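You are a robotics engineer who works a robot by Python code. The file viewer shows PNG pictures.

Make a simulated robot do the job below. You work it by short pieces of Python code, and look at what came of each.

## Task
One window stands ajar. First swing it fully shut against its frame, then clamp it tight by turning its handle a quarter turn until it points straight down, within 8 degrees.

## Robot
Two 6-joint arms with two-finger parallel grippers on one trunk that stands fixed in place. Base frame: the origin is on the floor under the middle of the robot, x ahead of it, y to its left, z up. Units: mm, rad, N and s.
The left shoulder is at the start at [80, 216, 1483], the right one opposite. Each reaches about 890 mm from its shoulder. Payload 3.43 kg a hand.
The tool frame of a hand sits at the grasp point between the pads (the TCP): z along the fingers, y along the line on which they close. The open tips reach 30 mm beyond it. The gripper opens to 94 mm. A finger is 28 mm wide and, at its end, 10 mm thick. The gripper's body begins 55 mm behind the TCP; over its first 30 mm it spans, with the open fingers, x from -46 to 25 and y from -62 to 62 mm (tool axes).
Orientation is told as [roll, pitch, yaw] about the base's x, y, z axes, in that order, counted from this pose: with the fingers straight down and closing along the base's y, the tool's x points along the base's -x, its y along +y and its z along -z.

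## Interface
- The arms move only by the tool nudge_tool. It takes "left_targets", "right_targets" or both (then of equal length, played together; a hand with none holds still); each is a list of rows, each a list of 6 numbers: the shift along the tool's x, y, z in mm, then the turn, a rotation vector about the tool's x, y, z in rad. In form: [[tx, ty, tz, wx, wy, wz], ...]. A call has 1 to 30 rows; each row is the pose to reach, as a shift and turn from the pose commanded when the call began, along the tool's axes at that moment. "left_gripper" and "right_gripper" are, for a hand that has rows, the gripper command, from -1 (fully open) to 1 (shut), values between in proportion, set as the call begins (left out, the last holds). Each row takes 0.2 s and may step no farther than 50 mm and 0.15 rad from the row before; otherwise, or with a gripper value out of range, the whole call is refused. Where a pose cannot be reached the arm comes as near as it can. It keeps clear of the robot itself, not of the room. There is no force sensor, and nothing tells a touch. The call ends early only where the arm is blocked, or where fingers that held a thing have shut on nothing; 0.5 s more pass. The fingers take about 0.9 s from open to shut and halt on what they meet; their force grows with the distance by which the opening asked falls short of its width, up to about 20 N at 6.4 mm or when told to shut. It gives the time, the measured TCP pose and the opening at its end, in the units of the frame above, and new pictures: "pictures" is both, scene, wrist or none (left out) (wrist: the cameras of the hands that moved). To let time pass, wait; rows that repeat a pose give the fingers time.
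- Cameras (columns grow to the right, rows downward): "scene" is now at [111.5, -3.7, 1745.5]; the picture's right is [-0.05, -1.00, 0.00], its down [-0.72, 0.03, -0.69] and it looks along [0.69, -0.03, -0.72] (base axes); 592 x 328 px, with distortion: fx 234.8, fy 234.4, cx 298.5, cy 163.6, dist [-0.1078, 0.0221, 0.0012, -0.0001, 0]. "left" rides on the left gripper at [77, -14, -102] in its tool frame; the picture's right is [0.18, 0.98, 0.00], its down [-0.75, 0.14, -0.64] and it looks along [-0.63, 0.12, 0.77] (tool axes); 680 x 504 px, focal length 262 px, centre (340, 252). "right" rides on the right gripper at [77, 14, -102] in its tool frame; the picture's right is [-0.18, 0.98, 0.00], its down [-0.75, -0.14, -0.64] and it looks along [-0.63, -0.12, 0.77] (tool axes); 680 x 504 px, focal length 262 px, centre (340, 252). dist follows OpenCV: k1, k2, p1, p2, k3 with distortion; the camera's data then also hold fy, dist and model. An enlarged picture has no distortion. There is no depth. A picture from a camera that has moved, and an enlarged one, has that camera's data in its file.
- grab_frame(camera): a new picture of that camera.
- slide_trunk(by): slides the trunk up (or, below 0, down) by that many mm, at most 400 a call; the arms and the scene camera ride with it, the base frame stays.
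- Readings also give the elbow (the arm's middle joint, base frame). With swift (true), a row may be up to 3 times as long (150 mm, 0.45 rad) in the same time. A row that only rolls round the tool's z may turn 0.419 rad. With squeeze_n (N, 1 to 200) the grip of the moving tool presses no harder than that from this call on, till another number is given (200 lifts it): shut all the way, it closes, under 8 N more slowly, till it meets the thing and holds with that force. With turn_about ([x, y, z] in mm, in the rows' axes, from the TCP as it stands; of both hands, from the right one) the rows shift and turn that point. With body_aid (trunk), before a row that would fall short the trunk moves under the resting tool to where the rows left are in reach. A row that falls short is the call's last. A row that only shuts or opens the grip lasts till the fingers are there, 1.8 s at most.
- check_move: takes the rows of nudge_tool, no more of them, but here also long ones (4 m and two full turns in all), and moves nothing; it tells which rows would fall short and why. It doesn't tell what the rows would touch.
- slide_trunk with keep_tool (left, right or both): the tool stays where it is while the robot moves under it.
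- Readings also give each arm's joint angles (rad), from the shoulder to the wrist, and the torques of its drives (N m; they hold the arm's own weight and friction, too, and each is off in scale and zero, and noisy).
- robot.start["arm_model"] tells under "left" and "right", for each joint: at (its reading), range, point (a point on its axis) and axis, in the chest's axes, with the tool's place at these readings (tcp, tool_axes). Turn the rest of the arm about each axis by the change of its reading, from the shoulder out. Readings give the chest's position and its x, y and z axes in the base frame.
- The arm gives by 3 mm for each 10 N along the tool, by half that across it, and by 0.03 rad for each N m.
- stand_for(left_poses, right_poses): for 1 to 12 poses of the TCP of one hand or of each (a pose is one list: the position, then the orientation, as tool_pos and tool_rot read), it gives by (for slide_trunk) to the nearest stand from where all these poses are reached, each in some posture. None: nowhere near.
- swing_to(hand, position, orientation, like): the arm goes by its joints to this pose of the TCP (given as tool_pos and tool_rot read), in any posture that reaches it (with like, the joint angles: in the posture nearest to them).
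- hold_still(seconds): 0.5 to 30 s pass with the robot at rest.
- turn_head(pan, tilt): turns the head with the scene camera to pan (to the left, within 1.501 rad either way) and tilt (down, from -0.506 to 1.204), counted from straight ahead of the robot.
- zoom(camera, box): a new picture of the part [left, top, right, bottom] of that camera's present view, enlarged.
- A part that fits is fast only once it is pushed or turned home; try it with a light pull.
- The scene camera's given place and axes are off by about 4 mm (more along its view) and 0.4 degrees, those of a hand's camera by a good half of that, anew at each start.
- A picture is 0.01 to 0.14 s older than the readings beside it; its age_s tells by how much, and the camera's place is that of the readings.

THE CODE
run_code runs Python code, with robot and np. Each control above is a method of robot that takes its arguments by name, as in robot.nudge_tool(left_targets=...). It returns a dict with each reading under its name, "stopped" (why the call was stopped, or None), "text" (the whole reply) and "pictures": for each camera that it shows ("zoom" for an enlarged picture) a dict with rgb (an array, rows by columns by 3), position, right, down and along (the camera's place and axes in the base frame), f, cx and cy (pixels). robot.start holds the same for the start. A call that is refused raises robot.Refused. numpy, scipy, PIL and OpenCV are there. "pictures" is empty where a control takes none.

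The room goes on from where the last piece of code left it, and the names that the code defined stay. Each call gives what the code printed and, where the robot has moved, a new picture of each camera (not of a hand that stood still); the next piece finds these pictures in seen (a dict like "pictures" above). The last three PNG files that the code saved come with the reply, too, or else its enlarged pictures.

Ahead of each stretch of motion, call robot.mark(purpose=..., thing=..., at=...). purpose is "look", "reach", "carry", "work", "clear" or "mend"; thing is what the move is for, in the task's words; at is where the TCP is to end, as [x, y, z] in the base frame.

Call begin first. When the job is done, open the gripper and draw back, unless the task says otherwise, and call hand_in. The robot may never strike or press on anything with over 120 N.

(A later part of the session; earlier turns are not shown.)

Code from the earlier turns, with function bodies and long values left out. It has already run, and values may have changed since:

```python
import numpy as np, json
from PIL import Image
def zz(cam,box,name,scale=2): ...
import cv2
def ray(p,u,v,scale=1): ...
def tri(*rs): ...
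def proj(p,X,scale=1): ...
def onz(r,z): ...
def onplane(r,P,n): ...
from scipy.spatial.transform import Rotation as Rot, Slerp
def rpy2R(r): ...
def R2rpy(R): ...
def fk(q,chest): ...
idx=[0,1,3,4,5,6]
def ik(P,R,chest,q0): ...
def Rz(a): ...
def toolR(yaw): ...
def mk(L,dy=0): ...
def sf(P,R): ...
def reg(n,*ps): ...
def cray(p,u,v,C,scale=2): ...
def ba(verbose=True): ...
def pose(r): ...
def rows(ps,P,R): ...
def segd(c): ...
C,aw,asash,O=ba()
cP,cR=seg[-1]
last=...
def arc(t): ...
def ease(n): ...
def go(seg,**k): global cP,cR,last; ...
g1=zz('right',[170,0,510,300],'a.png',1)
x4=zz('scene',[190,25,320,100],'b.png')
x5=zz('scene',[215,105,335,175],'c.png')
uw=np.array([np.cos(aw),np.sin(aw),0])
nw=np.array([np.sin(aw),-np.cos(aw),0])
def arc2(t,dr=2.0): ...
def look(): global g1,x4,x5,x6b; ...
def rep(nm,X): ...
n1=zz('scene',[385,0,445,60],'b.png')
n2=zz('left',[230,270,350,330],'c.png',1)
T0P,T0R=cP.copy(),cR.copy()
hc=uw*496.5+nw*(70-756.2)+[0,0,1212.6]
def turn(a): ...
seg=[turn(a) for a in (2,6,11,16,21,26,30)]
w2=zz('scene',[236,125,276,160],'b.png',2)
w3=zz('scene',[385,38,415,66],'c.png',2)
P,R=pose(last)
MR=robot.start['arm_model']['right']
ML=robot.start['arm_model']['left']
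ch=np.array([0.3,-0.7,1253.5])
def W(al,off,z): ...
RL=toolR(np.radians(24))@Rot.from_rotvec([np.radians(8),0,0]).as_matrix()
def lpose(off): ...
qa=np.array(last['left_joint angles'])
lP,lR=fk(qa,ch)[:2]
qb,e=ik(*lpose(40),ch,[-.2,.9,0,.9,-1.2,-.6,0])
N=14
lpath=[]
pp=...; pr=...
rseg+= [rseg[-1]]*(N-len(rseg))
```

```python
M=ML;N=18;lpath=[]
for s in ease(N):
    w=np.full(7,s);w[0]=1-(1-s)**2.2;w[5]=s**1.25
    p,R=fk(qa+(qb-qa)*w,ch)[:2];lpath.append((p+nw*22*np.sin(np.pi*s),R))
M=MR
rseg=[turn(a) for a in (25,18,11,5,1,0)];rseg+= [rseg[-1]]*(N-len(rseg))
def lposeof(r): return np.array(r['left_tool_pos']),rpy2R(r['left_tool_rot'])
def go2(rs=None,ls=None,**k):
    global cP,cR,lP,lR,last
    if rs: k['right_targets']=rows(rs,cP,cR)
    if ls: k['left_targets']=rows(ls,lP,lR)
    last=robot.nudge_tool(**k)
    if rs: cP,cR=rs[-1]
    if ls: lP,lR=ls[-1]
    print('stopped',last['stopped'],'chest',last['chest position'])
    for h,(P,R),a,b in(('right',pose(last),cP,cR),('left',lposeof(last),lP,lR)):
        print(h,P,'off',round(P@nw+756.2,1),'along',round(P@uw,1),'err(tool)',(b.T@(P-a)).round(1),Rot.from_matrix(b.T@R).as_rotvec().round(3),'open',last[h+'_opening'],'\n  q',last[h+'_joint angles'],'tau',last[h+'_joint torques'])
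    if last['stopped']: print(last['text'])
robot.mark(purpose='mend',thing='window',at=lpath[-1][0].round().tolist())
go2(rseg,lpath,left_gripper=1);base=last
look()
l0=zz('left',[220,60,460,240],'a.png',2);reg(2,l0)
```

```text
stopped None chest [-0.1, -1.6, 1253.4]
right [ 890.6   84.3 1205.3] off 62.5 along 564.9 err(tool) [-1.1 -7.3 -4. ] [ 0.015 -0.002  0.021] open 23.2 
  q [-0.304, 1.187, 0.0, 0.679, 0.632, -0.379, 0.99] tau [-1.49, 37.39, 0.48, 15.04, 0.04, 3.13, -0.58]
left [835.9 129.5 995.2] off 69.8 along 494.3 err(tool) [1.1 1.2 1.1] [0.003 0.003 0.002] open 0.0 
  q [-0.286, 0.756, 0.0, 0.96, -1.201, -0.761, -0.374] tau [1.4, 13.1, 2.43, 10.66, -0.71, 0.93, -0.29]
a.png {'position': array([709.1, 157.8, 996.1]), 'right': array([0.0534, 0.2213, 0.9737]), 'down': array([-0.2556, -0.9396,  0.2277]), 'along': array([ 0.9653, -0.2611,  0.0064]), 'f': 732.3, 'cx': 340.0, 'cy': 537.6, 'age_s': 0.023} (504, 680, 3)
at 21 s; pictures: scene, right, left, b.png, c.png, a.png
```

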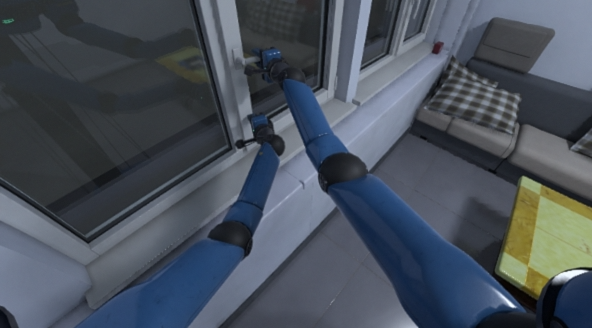

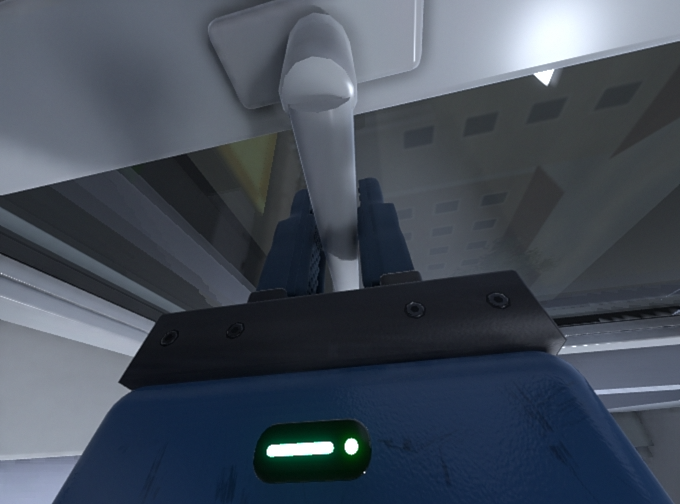

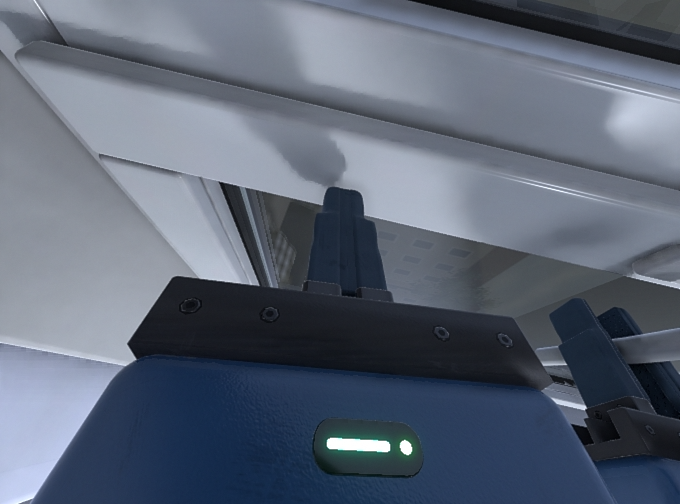

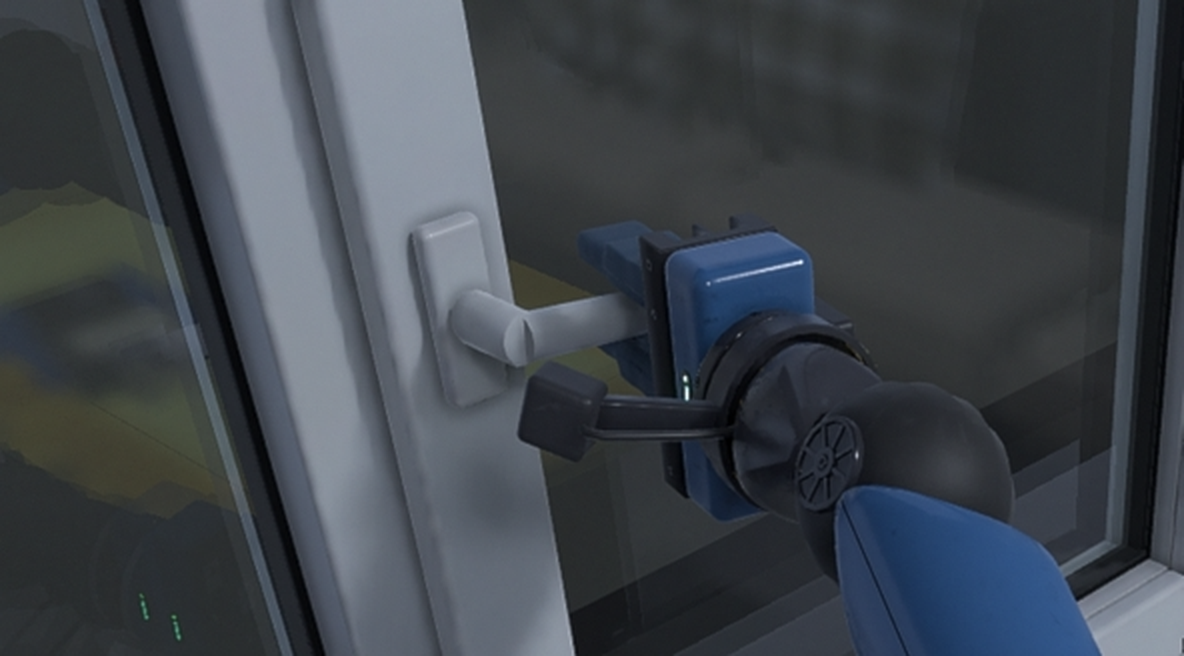

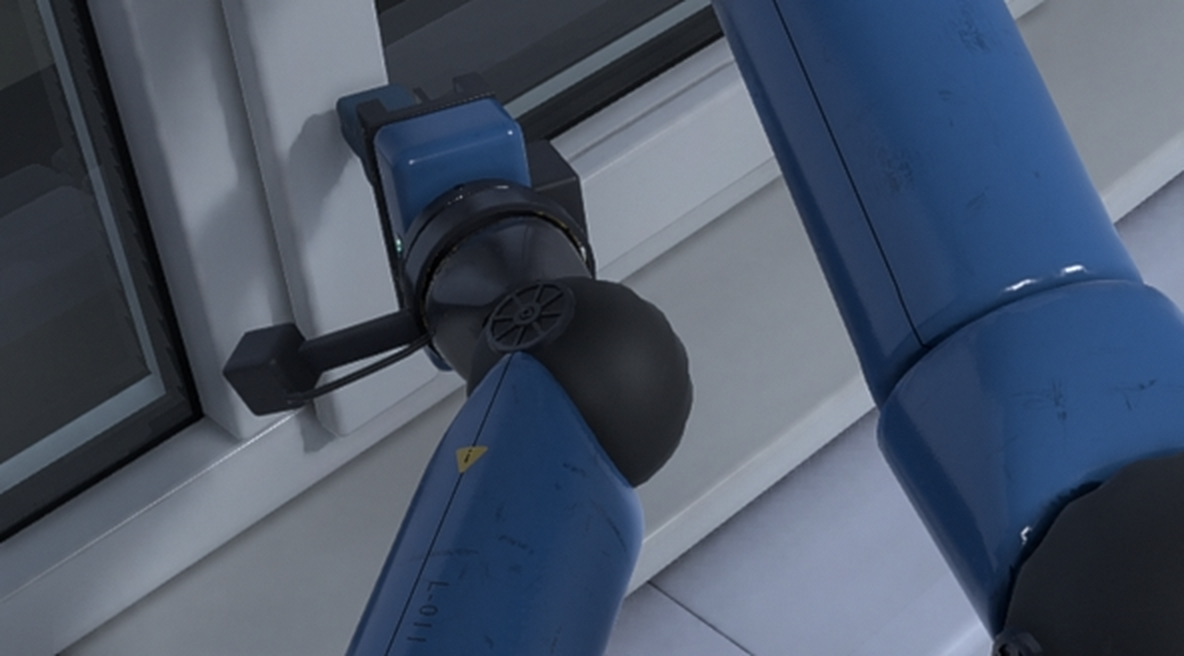

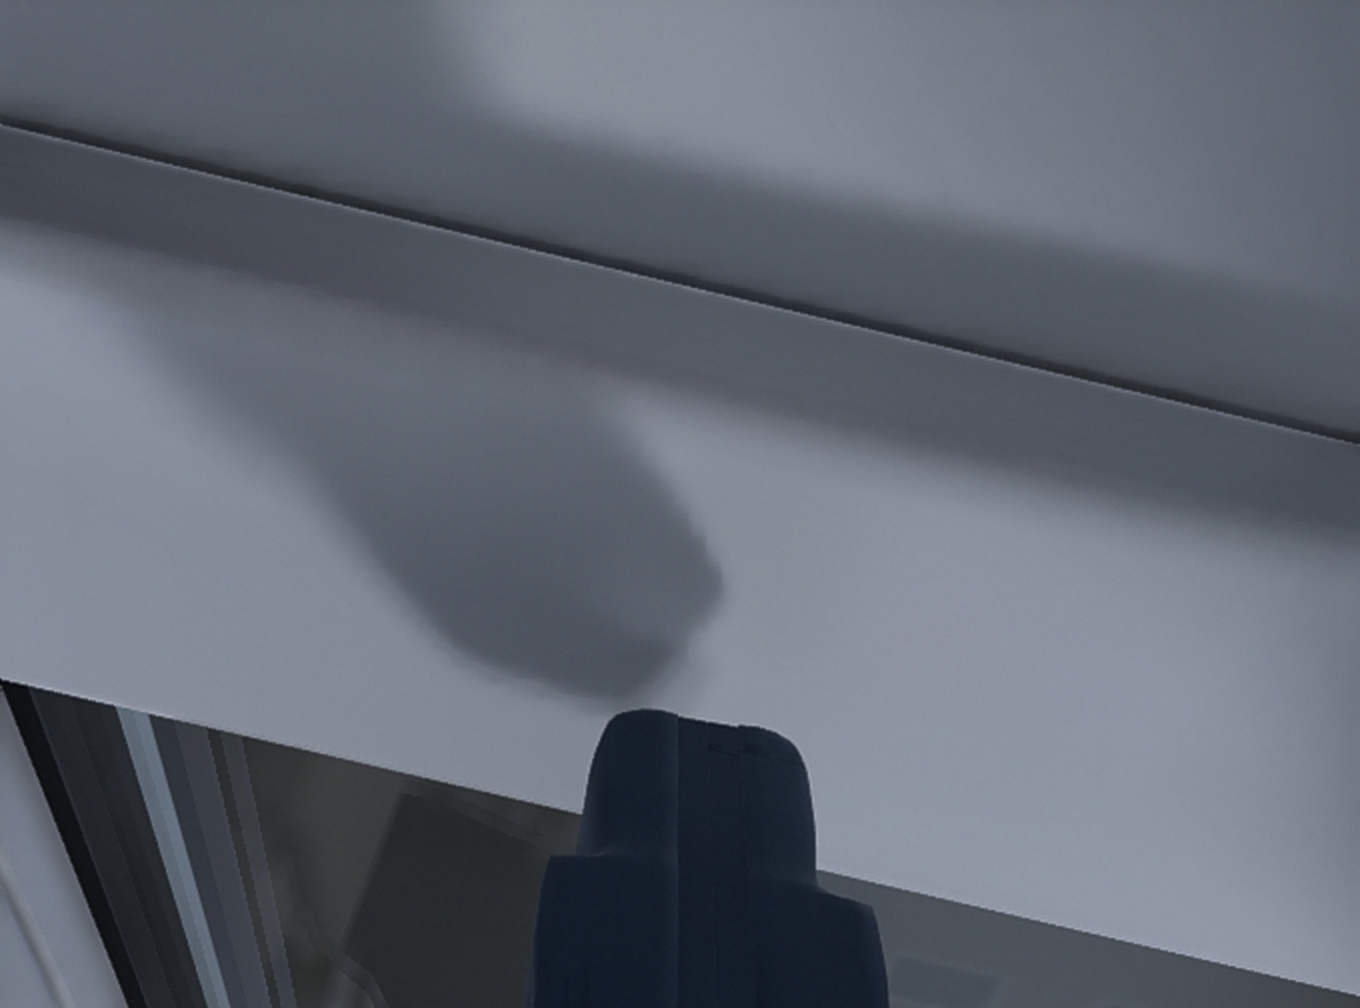

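```python
x4a,x5a,g1a=x4,x5,g1
f0=robot.zoom(camera='left',box=[0,10,110,92])['pictures']['zoom'];reg(2,f0)
h0=robot.zoom(camera='scene',box=[205,35,275,75])['pictures']['zoom'];reg(0,h0)
ls=[lpose(o) for o in (34,27,21,16,12,9)]
rs=[turn(a) for a in (2,4,6,7,7,7)]
robot.mark(purpose='work',thing='window',at=ls[-1][0].round().tolist())
go2(rs,ls)
f1=robot.zoom(camera='left',box=[0,10,110,92])['pictures']['zoom'];reg(2,f1)
h1=robot.zoom(camera='scene',box=[205,35,275,75])['pictures']['zoom'];reg(0,h1)
l1=zz('left',[220,60,460,240],'a.png',2);reg(2,l1)
Image.fromarray(np.hstack([f0['rgb'],f1['rgb']])).save('b.png')
Image.fromarray(np.vstack([h0['rgb'],h1['rgb']])).resize((1184,1312),Image.LANCZOS).save('c.png')
```

```text
stopped None chest [-3.7, -4.0, 1252.5]
right [ 891.1   84.5 1205.1] off 62.0 along 565.1 err(tool) [-1.6  0.9 -3.2] [-0.002 -0.    -0.002] open 21.2 
  q [-0.305, 1.213, 0.0, 0.625, 0.654, -0.372, 1.059] tau [-1.87, 28.92, 0.5, 12.53, 0.46, 0.93, 0.1]
left [843.8 137.5 995. ] off 58.5 along 494.1 err(tool) [ -5.7  -1.6 -17.3] [-0.003  0.007  0.006] open 0.0 
  q [-0.265, 0.792, 0.0, 0.881, -1.243, -0.731, -0.321] tau [15.77, 18.01, 2.28, 11.57, -0.99, 1.02, -0.35]
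a.png {'position': array([719.6, 165.8, 995.3]), 'right': array([0.0466, 0.216 , 0.9752]), 'down': array([-0.2507, -0.9426,  0.2208]), 'along': array([ 0.967 , -0.2548,  0.0102]), 'f': 732.3, 'cx': 340.0, 'cy': 537.6, 'age_s': 0.023} (504, 680, 3)
at 22 s; pictures: scene, right, left, a.png, b.png, c.png
```

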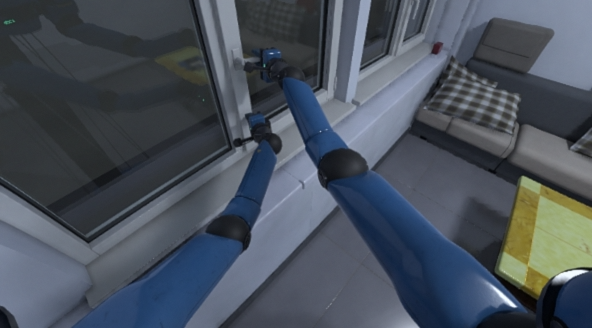

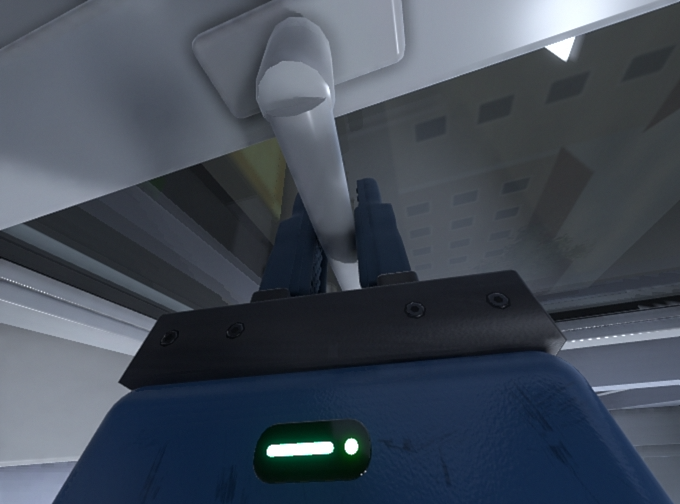

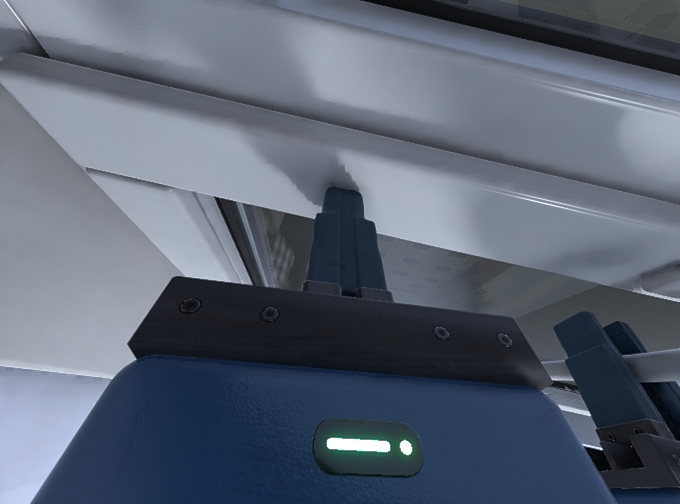

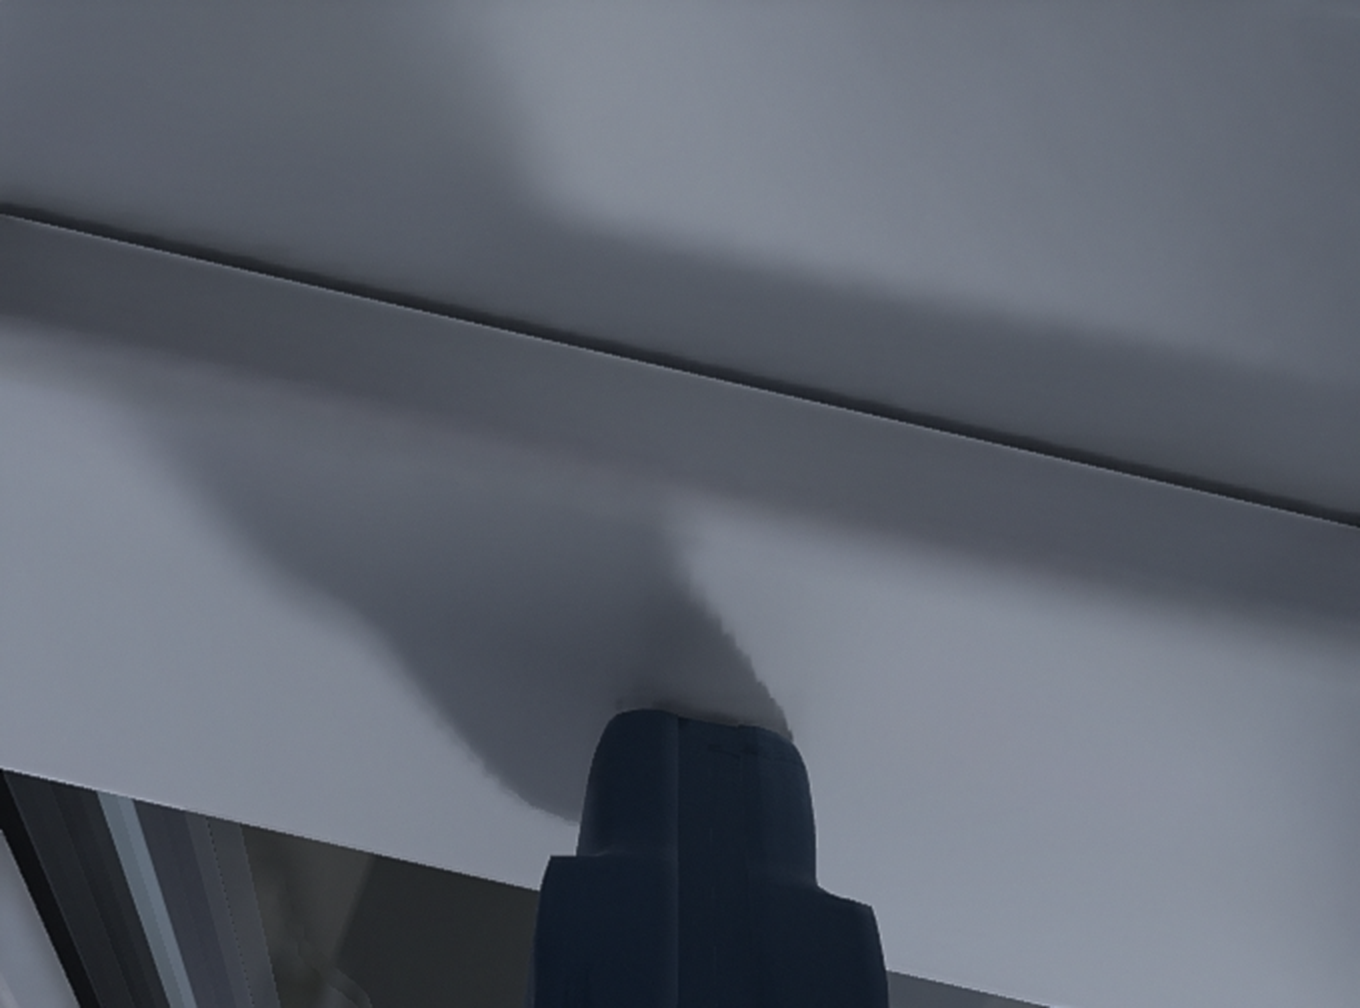

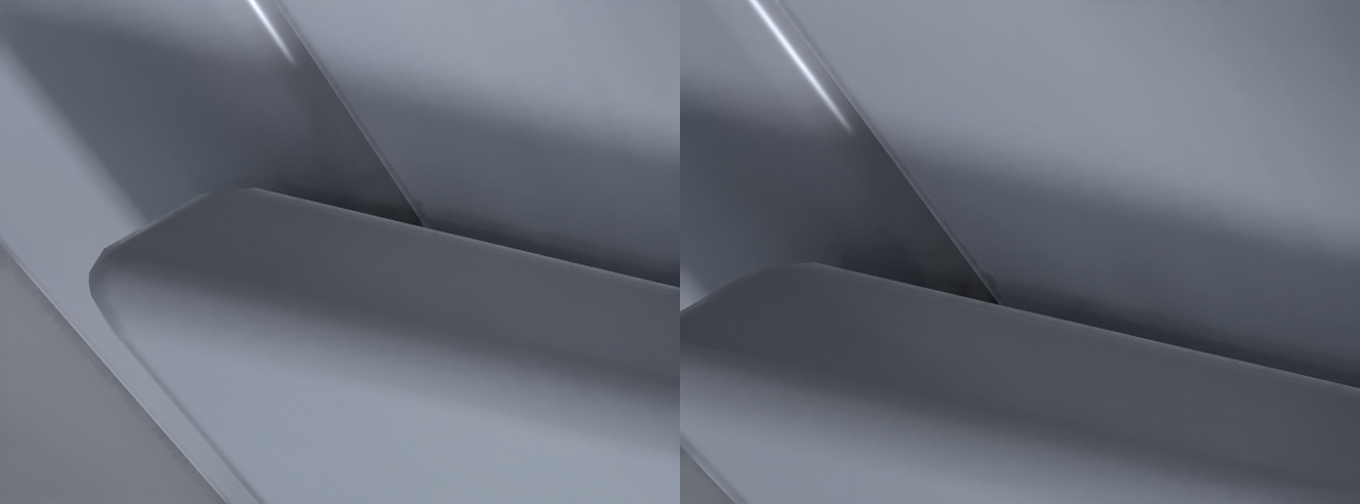

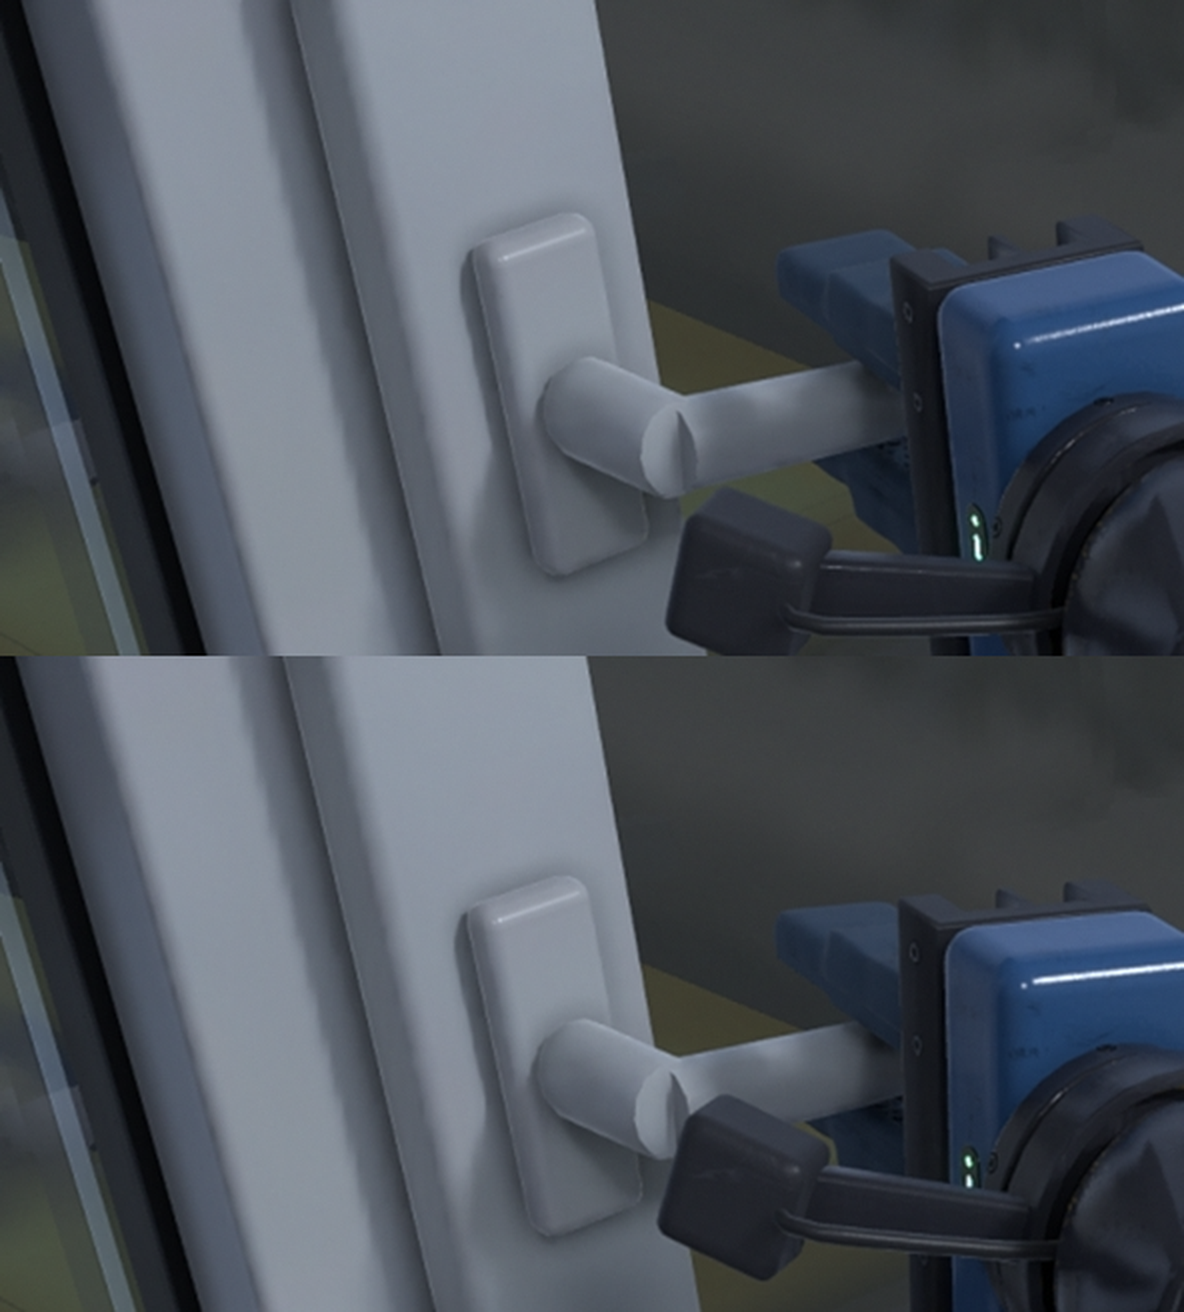

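```python
reg(0,w3,w2,n1)
def shift(a,b,box):
    l,t,r_,bt=box;A=cv2.cvtColor(a['rgb'],cv2.COLOR_RGB2GRAY).astype(np.float32);B=cv2.cvtColor(b['rgb'],cv2.COLOR_RGB2GRAY).astype(np.float32)
    best=[]
    for dx in np.arange(-8,8,.1):
        Bw=cv2.warpAffine(B,np.float32([[1,0,-dx],[0,1,-2]]),B.shape[::-1],flags=cv2.INTER_CUBIC)
        best.append((np.corrcoef(np.diff(A[t:bt,l:r_]).ravel(),np.diff(Bw[t:bt,l:r_]).ravel())[0,1],dx))
    return np.round(max(best),2)
print('glass bead',shift(h0,h1,(20,100,90,200)),'lip',shift(h0,h1,(155,100,215,200)),'plate',shift(h0,h1,(225,100,305,170)),'mm/px',830/h0['f'])
A=onz(cray(w3,399,418,C),824.8);rep('N mulL',A);rep('N mulB',onz(cray(w3,330,402,C),822));rep('N foot',onz(cray(w3,493,436,C),816.9));rep('N stilein',onz(cray(w3,570,388,C),818))
for nm,uv,da in(('foot',(493,436),38),('stilein',(570,388),97.4),('lipback',(450,424),38)):
    X=onplane(cray(w3,*uv,C),A+uw*da,uw);print(nm,'rel mulL off',(X-A)@nw,'dz',X[2]-A[2])
A=onz(cray(x5a,241,440,C),824.8);rep('own mulL',A)
for nm,uv,da in(('foot',(341,436),38),('lipback',(316,412),38)):
    X=onplane(cray(x5a,*uv,C),A+uw*da,uw);print(nm,'rel mulL off',(X-A)@nw,'dz',X[2]-A[2])
def jac(q):
    P,R,_=fk(q,ch);J=[]
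    for i in idx:
        q2=np.array(q,float);q2[i]+=1e-5;P2,R2,_=fk(q2,ch);J.append(np.r_[(P2-P)/1e-2,Rot.from_matrix(R2@R.T).as_rotvec()/1e-5])
    return np.array(J)
M=MR
for nm,q,t in[('push',[-0.3,1.187,0,0.689,0.656,-0.375,0.951],[-4.34,28.36,0.49,10.06,0.31,0.58,-0.01]),('blocked',[-0.3,1.203,0,0.682,0.564,-0.469,1.524],[-10.78,-2.19,0.47,-6.31,0.14,-6.48,0.37]),('back',base['right_joint angles'],base['right_joint torques']),('now',last['right_joint angles'],last['right_joint torques'])]:
    dt=(np.array(t)-[-.4,25.5,0,9,0.3,0.7,-.05])[idx];J=jac(q);w=np.array([1,.7,1,3,3,3]);F=np.linalg.lstsq(J[:,:3]*w[:,None],dt*w,rcond=None)[0]
    print(nm,'into',round(-F@nw),'along',round(F@uw),'up',round(F[2]))
M=ML;dt=(np.array(last['left_joint torques'])-base['left_joint torques'])[idx];J=jac(last['left_joint angles']);F=np.linalg.lstsq(J[:,:3]*w[:,None],dt*w,rcond=None)[0];print('left',round(-F@nw),round(F@uw),round(F[2]));M=MR
w4=zz('scene',[300,55,380,110],'a.png',2)
w5=zz('left',[500,220,680,420],'b.png',2)
```

```text
glass bead [ 0.95 -2.2 ] lip [ 0.9 -2.7] plate [ 0.82 -2.9 ] mm/px 0.49060172597233714
N mulL [1870.1 -814.   824.8] off frame -5.0 along 1892.2
N mulB [1893.3 -796.8  822. ] off frame -33.6 along 1896.2
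N foot [1872.  -852.1  816.9] off frame 20.4 along 1920.7
N stilein [1911.8 -894.9  818. ] off frame 22.1 along 1979.1
foot rel mulL off 21.84441794116096 dz -11.5
stilein rel mulL off 23.373037442055303 dz -10.699999999999932
lipback rel mulL off 4.873270548161159 dz -11.599999999999909
own mulL [840.7 223.  824.8] off frame 0.8 along 431.1
foot rel mulL off 23.25859069566601 dz -9.299999999999955
lipback rel mulL off 5.721774200864173 dz -4.899999999999977
push into 8 along -1 up 2
blocked into -10 along -18 up -31
back into 20 along 8 up 13
now into -13 along -8 up 5
left 34 11 -2
a.png {'position': array([ 106.8,   -7.4, 1515.7]), 'right': array([-0.0467, -0.9989, -0.0025]), 'down': array([-0.7215,  0.0355, -0.6915]), 'along': array([ 0.6908, -0.0304, -0.7224]), 'f': 1303.7, 'cx': 56.5, 'cy': 628.2, 'age_s': 0.05} (328, 592, 3)
b.png {'position': array([719.6, 165.8, 995.3]), 'right': array([0.0466, 0.216 , 0.9752]), 'down': array([-0.2507, -0.9426,  0.2208]), 'along': array([ 0.967 , -0.2548,  0.0102]), 'f': 659.1, 'cx': -176.8, 'cy': 80.6, 'age_s': 0.023} (504, 680, 3)
at 22 s; pictures: a.png, b.png
```

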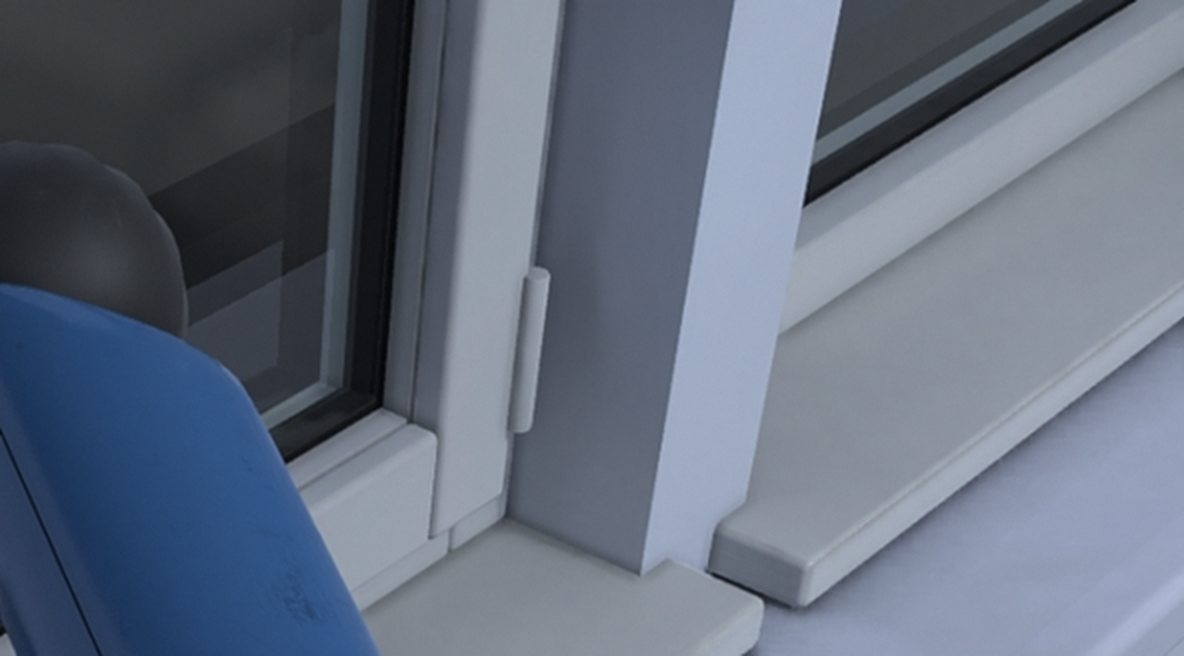

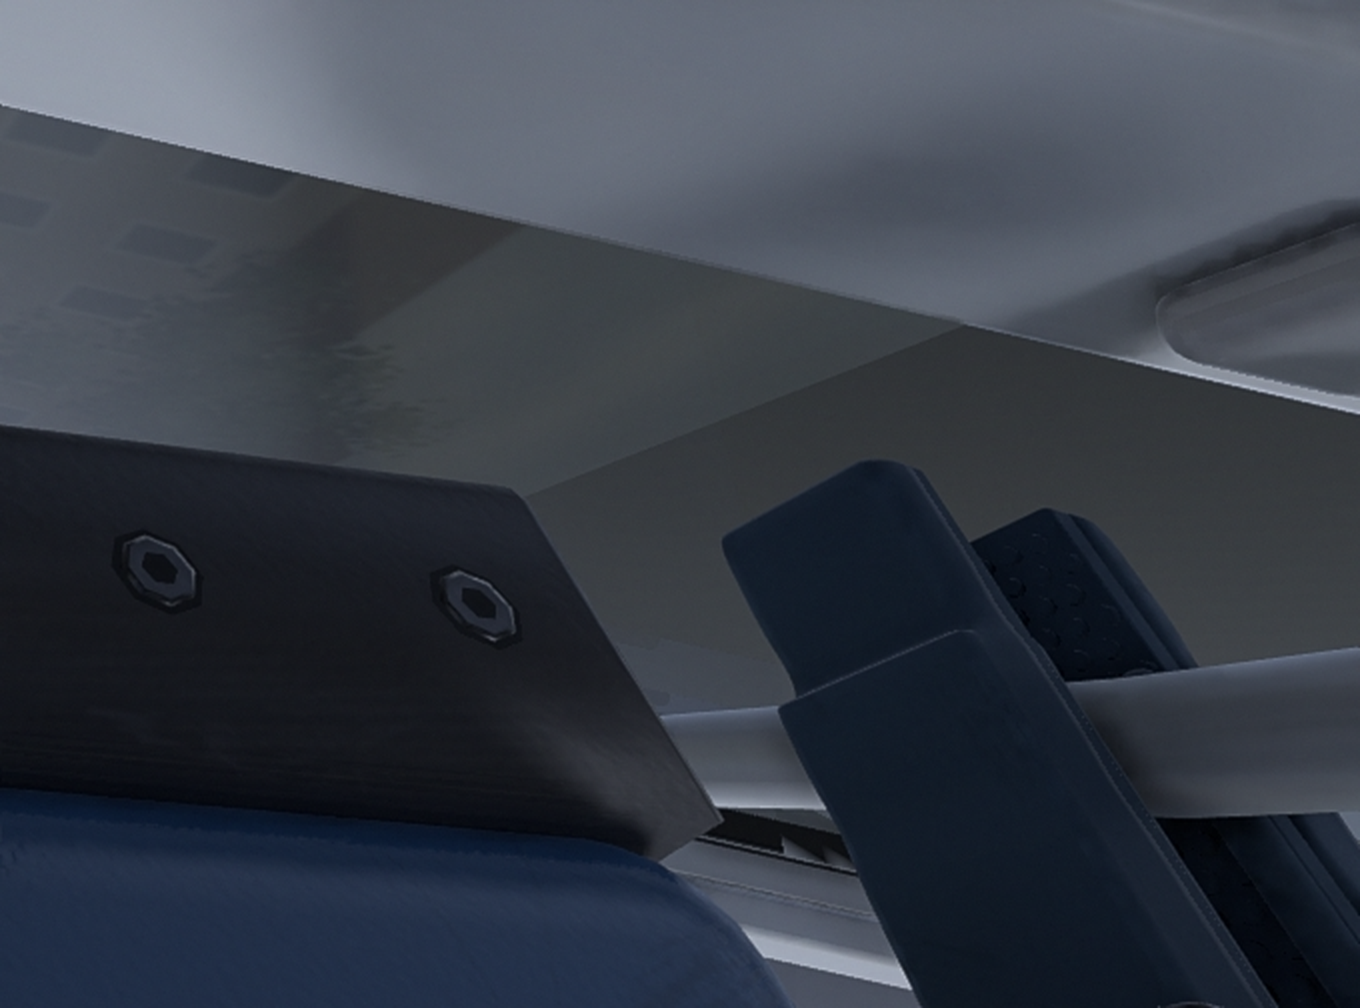

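```python
def turn2(a,lead,off=None):
    p,R=turn(a);t=np.radians(a);tan=-np.sin(t)*uw-np.cos(t)*np.array([0,0,1.])
    p=p+tan*lead
    if off is not None: p=p+nw*(off-(p@nw+756.2))
    return p,R
def state():
    P,R=pose(last);d=P-hc;q=last['right_joint angles']
    dt=(np.array(last['right_joint torques'])-[-.4,25.5,0,9,0.3,0.7,-.05])[idx];J=jac(q);F=np.linalg.lstsq(J[:,:3]*w[:,None],dt*w,rcond=None)[0]
    a=np.degrees(np.arctan2(-d[2],d@uw));print('TCP angle',round(a,1),'radius',round(np.hypot(d[2],d@uw),1),'F into',round(-F@nw),'along',round(F@uw),'up',round(F[2]));return a
def look2():
    global h2
    h2=robot.zoom(camera='scene',box=[195,35,295,105])['pictures']['zoom'];reg(0,h2)
    Image.fromarray(h2['rgb']).resize((1184,656),Image.LANCZOS).save('c.png')
rs=[turn2(a,l) for a,l in ((8,3),(10,8),(13,12),(16,14),(18.5,15.5),(20,16))]
robot.mark(purpose='work',thing='window handle',at=turn(90)[0].round().tolist())
go2(rs);state();look2()
```

```text
stopped None chest [-9.4, -4.4, 1252.9]
right [ 882.6   83.5 1203. ] off 68.8 along 559.8 err(tool) [  2.8  28.6 -11. ] [-0.049  0.005 -0.018] open 24.8 
  q [-0.309, 1.183, 0.0, 0.682, 0.59, -0.407, 1.328] tau [-8.01, -1.16, 0.34, -6.21, -0.37, -5.95, 0.44]
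left [843.6 137.5 995.1] off 58.7 along 494.0 err(tool) [ -5.6  -1.5 -17.5] [0.    0.002 0.006] open 0.0 
  q [-0.26, 0.801, 0.0, 0.855, -1.241, -0.719, -0.312] tau [12.09, 20.3, 2.67, 14.36, -1.58, 0.59, -0.38]
TCP angle 8.6 radius 64.1 F into -7 along -13 up -31
at 24 s; pictures: scene, right, c.png
```

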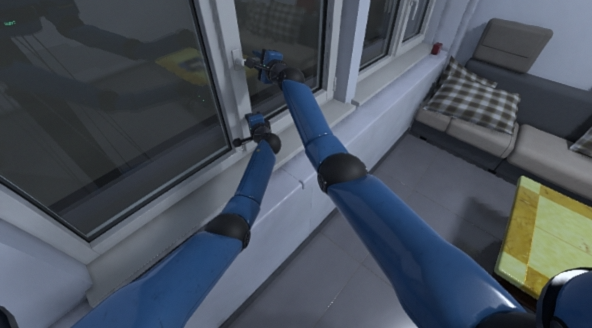

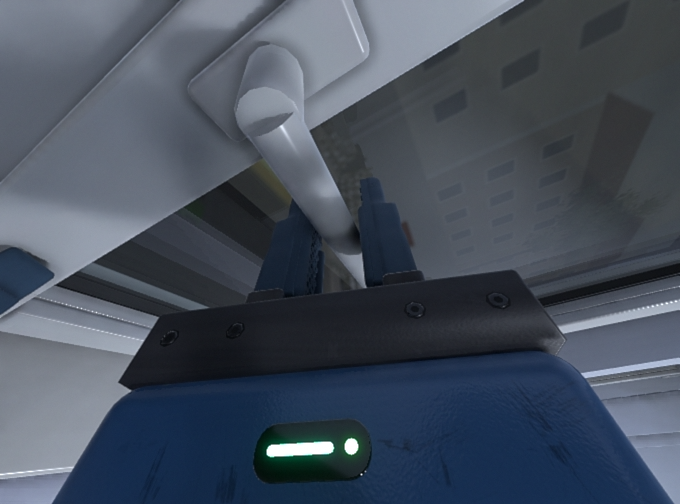

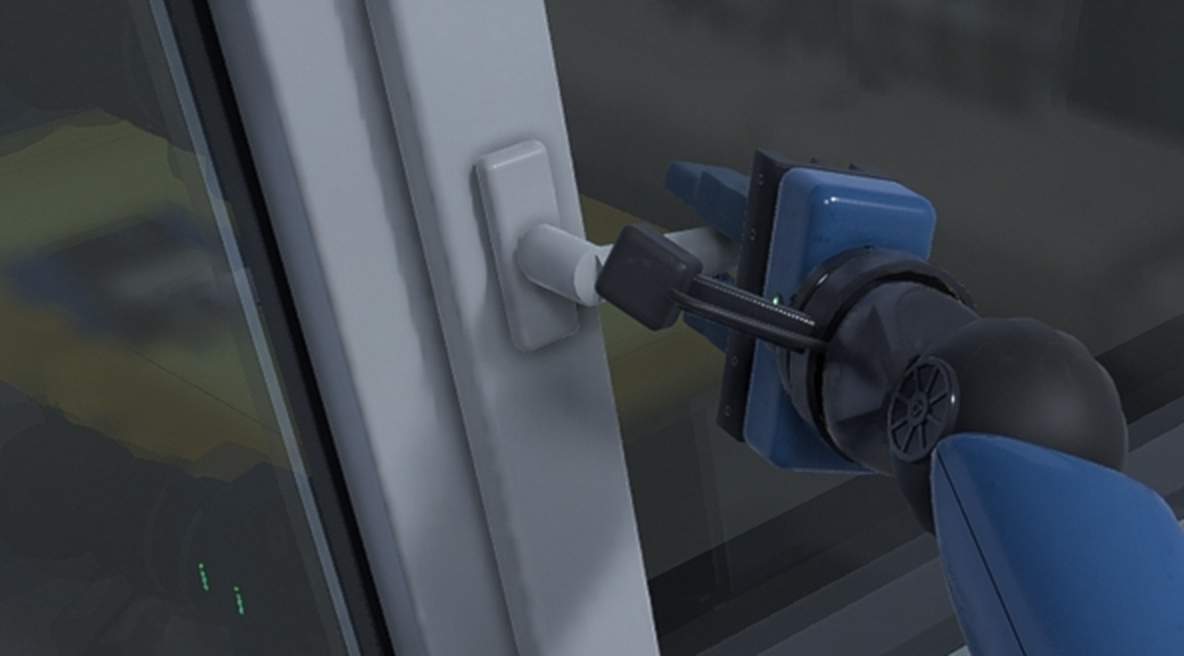

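```python
rs=[turn2(a,l,58.5) for a,l in ((21.5,17.5),(23.5,19.5),(25,21),(26,22))]
go2(rs);state();look2()
```

```text
stopped None chest [-6.6, -6.3, 1253.0]
right [ 879.7   84.6 1195.7] off 70.1 along 557.0 err(tool) [  3.4  33.3 -12.8] [-0.055  0.009 -0.018] open 22.9 
  q [-0.311, 1.166, 0.0, 0.7, 0.574, -0.424, 1.443] tau [-12.83, -3.71, 0.47, -7.16, 0.19, -7.22, 0.48]
left [843.7 137.4 995.1] off 58.7 along 494.1 err(tool) [ -5.7  -1.5 -17.4] [0.002 0.008 0.004] open 0.0 
  q [-0.26, 0.801, 0.0, 0.86, -1.237, -0.723, -0.316] tau [12.1, 20.02, 1.94, 14.41, -1.5, 0.94, -0.42]
TCP angle 15.6 radius 62.8 F into -13 along -22 up -33
at 25 s; pictures: scene, right, c.png
```

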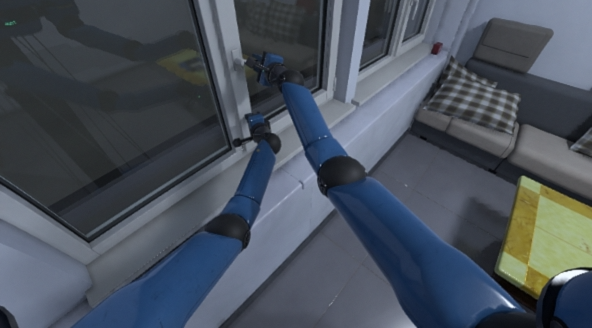

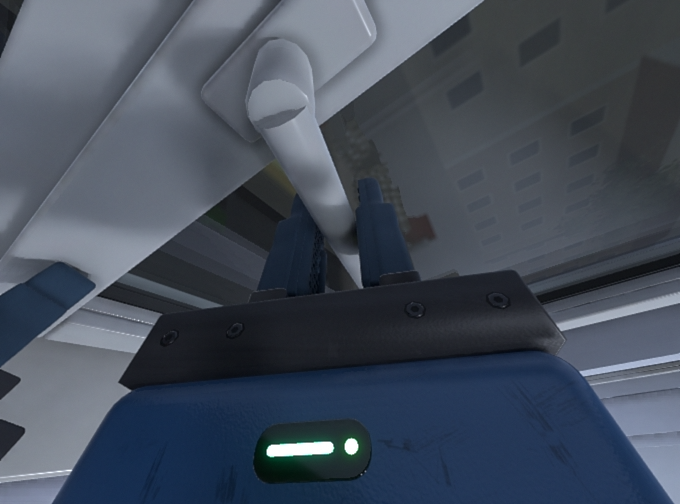

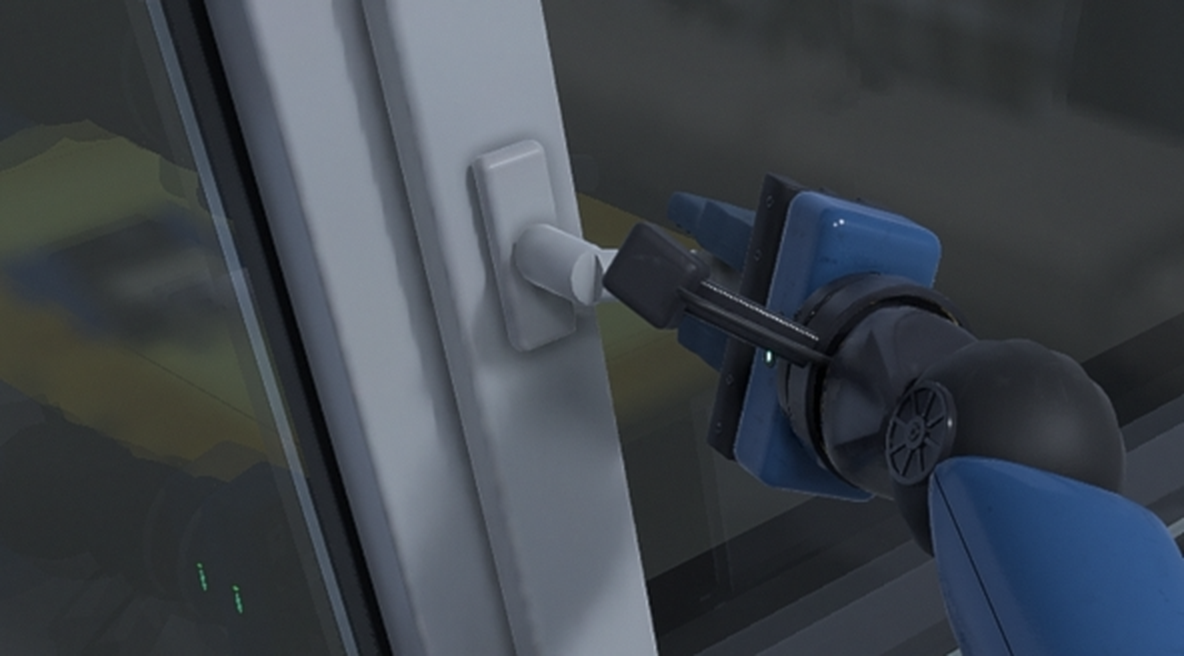

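```python
def turn3(a,lead,rad,off,dro):
    t=np.radians(a);Z=np.array([0,0,1.]);tan=-np.sin(t)*uw-np.cos(t)*Z;rd=np.cos(t)*uw-np.sin(t)*Z
    return hc+rd*rad+tan*lead+nw*(off-70),turn(a+dro)[1]
rs=[turn3(15.6+(62-15.6)*s,34-5*s,63.2+12*min(1,s*2),58.5+2.5*s,10.4-5.4*s) for s in ease(12)]
print(robot.check_move(right_targets=rows(rs+[turn3(a,28,75,61,3) for a in (70,80,90)],cP,cR))['text'])
go2(rs);state();look2()
```

```text
every row is in reach
stopped None chest [-4.2, -7.9, 1252.1]
right [ 855.2  107.  1156.6] off 71.8 along 523.9 err(tool) [ 12.   25.7 -14.3] [-0.043  0.029 -0.01 ] open 30.1 
  q [-0.326, 1.115, 0.0, 0.778, 0.576, -0.609, 2.154] tau [-24.2, 3.21, 0.3, -2.18, 2.0, -7.69, 0.3]
left [844.  137.3 995. ] off 58.5 along 494.4 err(tool) [ -5.9  -1.6 -17.2] [-0.001  0.014  0.004] open 0.0 
  q [-0.26, 0.794, 0.0, 0.873, -1.243, -0.733, -0.316] tau [12.04, 20.78, 2.66, 12.22, -1.24, 2.71, -0.35]
TCP angle 64.0 radius 62.3 F into -15 along -36 up -23
at 28 s; pictures: scene, right, c.png
```

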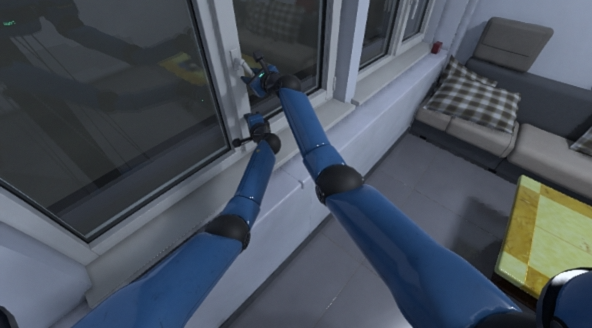

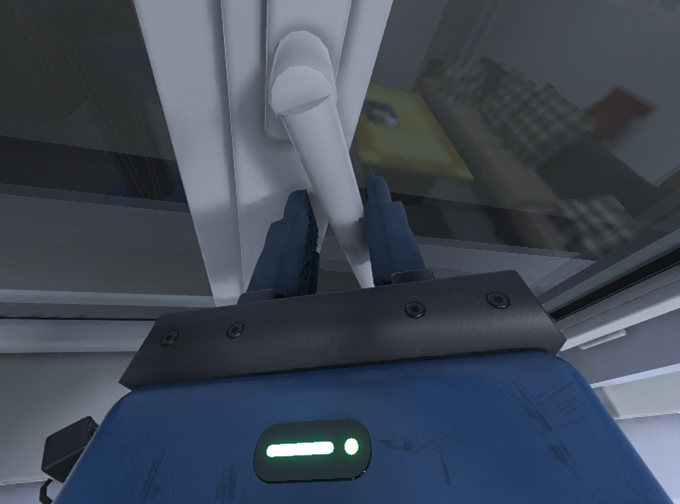

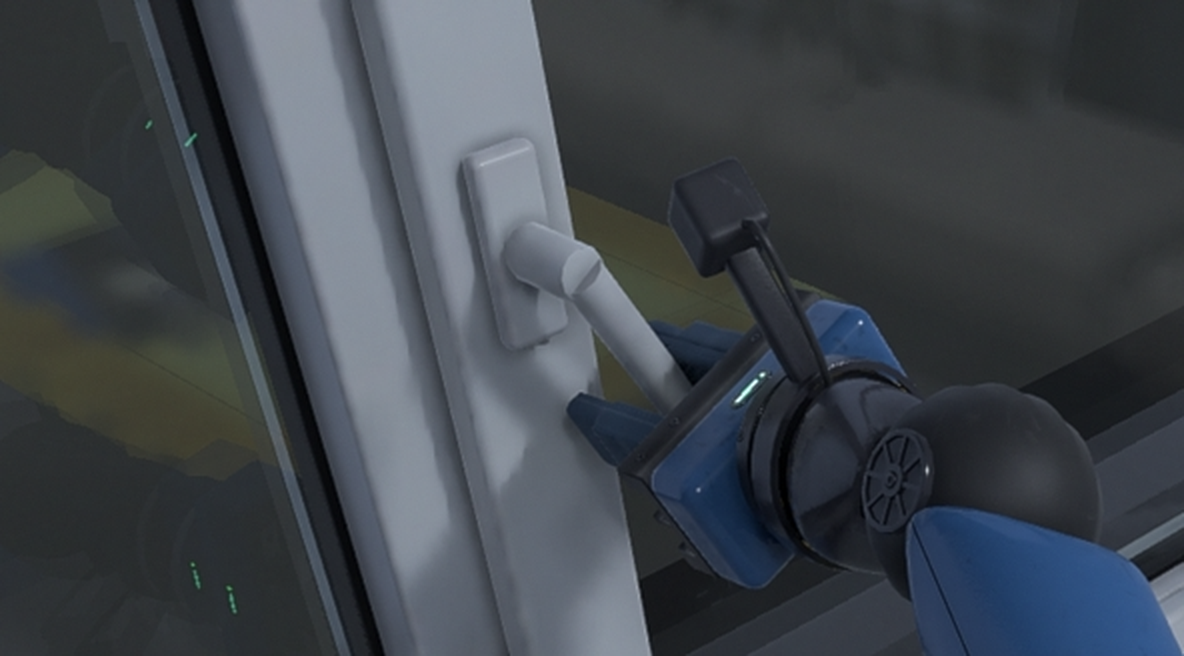

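```python
def lever_ang(p,uv1,uv2,off=68):
    A=onplane(cray(p,*uv1,C),W(0,off,0),nw);B=onplane(cray(p,*uv2,C),W(0,off,0),nw);d=B-A
    return round(np.degrees(np.arctan2(-d[2],d@uw)),1)
print(lever_ang(h2,(605,268),(690,382)),lever_ang(h2,(575,303),(660,410)))
rs=[turn3(62+(90-62)*s,29-3*s,75.2+5*min(1,s*2),61+1*s,5-4*s) for s in ease(9)]
go2(rs);state();look2()
```

```text
60.6 60.1
stopped None chest [-2.5, -7.9, 1253.5]
right [ 832.5  126.5 1148.1] off 74.3 along 494.1 err(tool) [ 12.5  23.3 -15.9] [-0.037  0.034 -0.011] open 37.1 
  q [-0.344, 1.075, 0.0, 0.855, 0.635, -0.709, 2.531] tau [-30.73, 10.81, 0.72, 2.74, 3.94, -6.97, 0.36]
left [844.1 137.2 994.8] off 58.5 along 494.6 err(tool) [ -6.1  -1.8 -17.1] [-0.009  0.017  0.006] open 0.0 
  q [-0.258, 0.787, 0.0, 0.887, -1.244, -0.735, -0.318] tau [10.35, 19.01, 1.87, 11.85, -0.88, 3.02, -0.43]
TCP angle 92.2 radius 64.5 F into -12 along -43 up -14
at 32 s; pictures: scene, right, c.png
```

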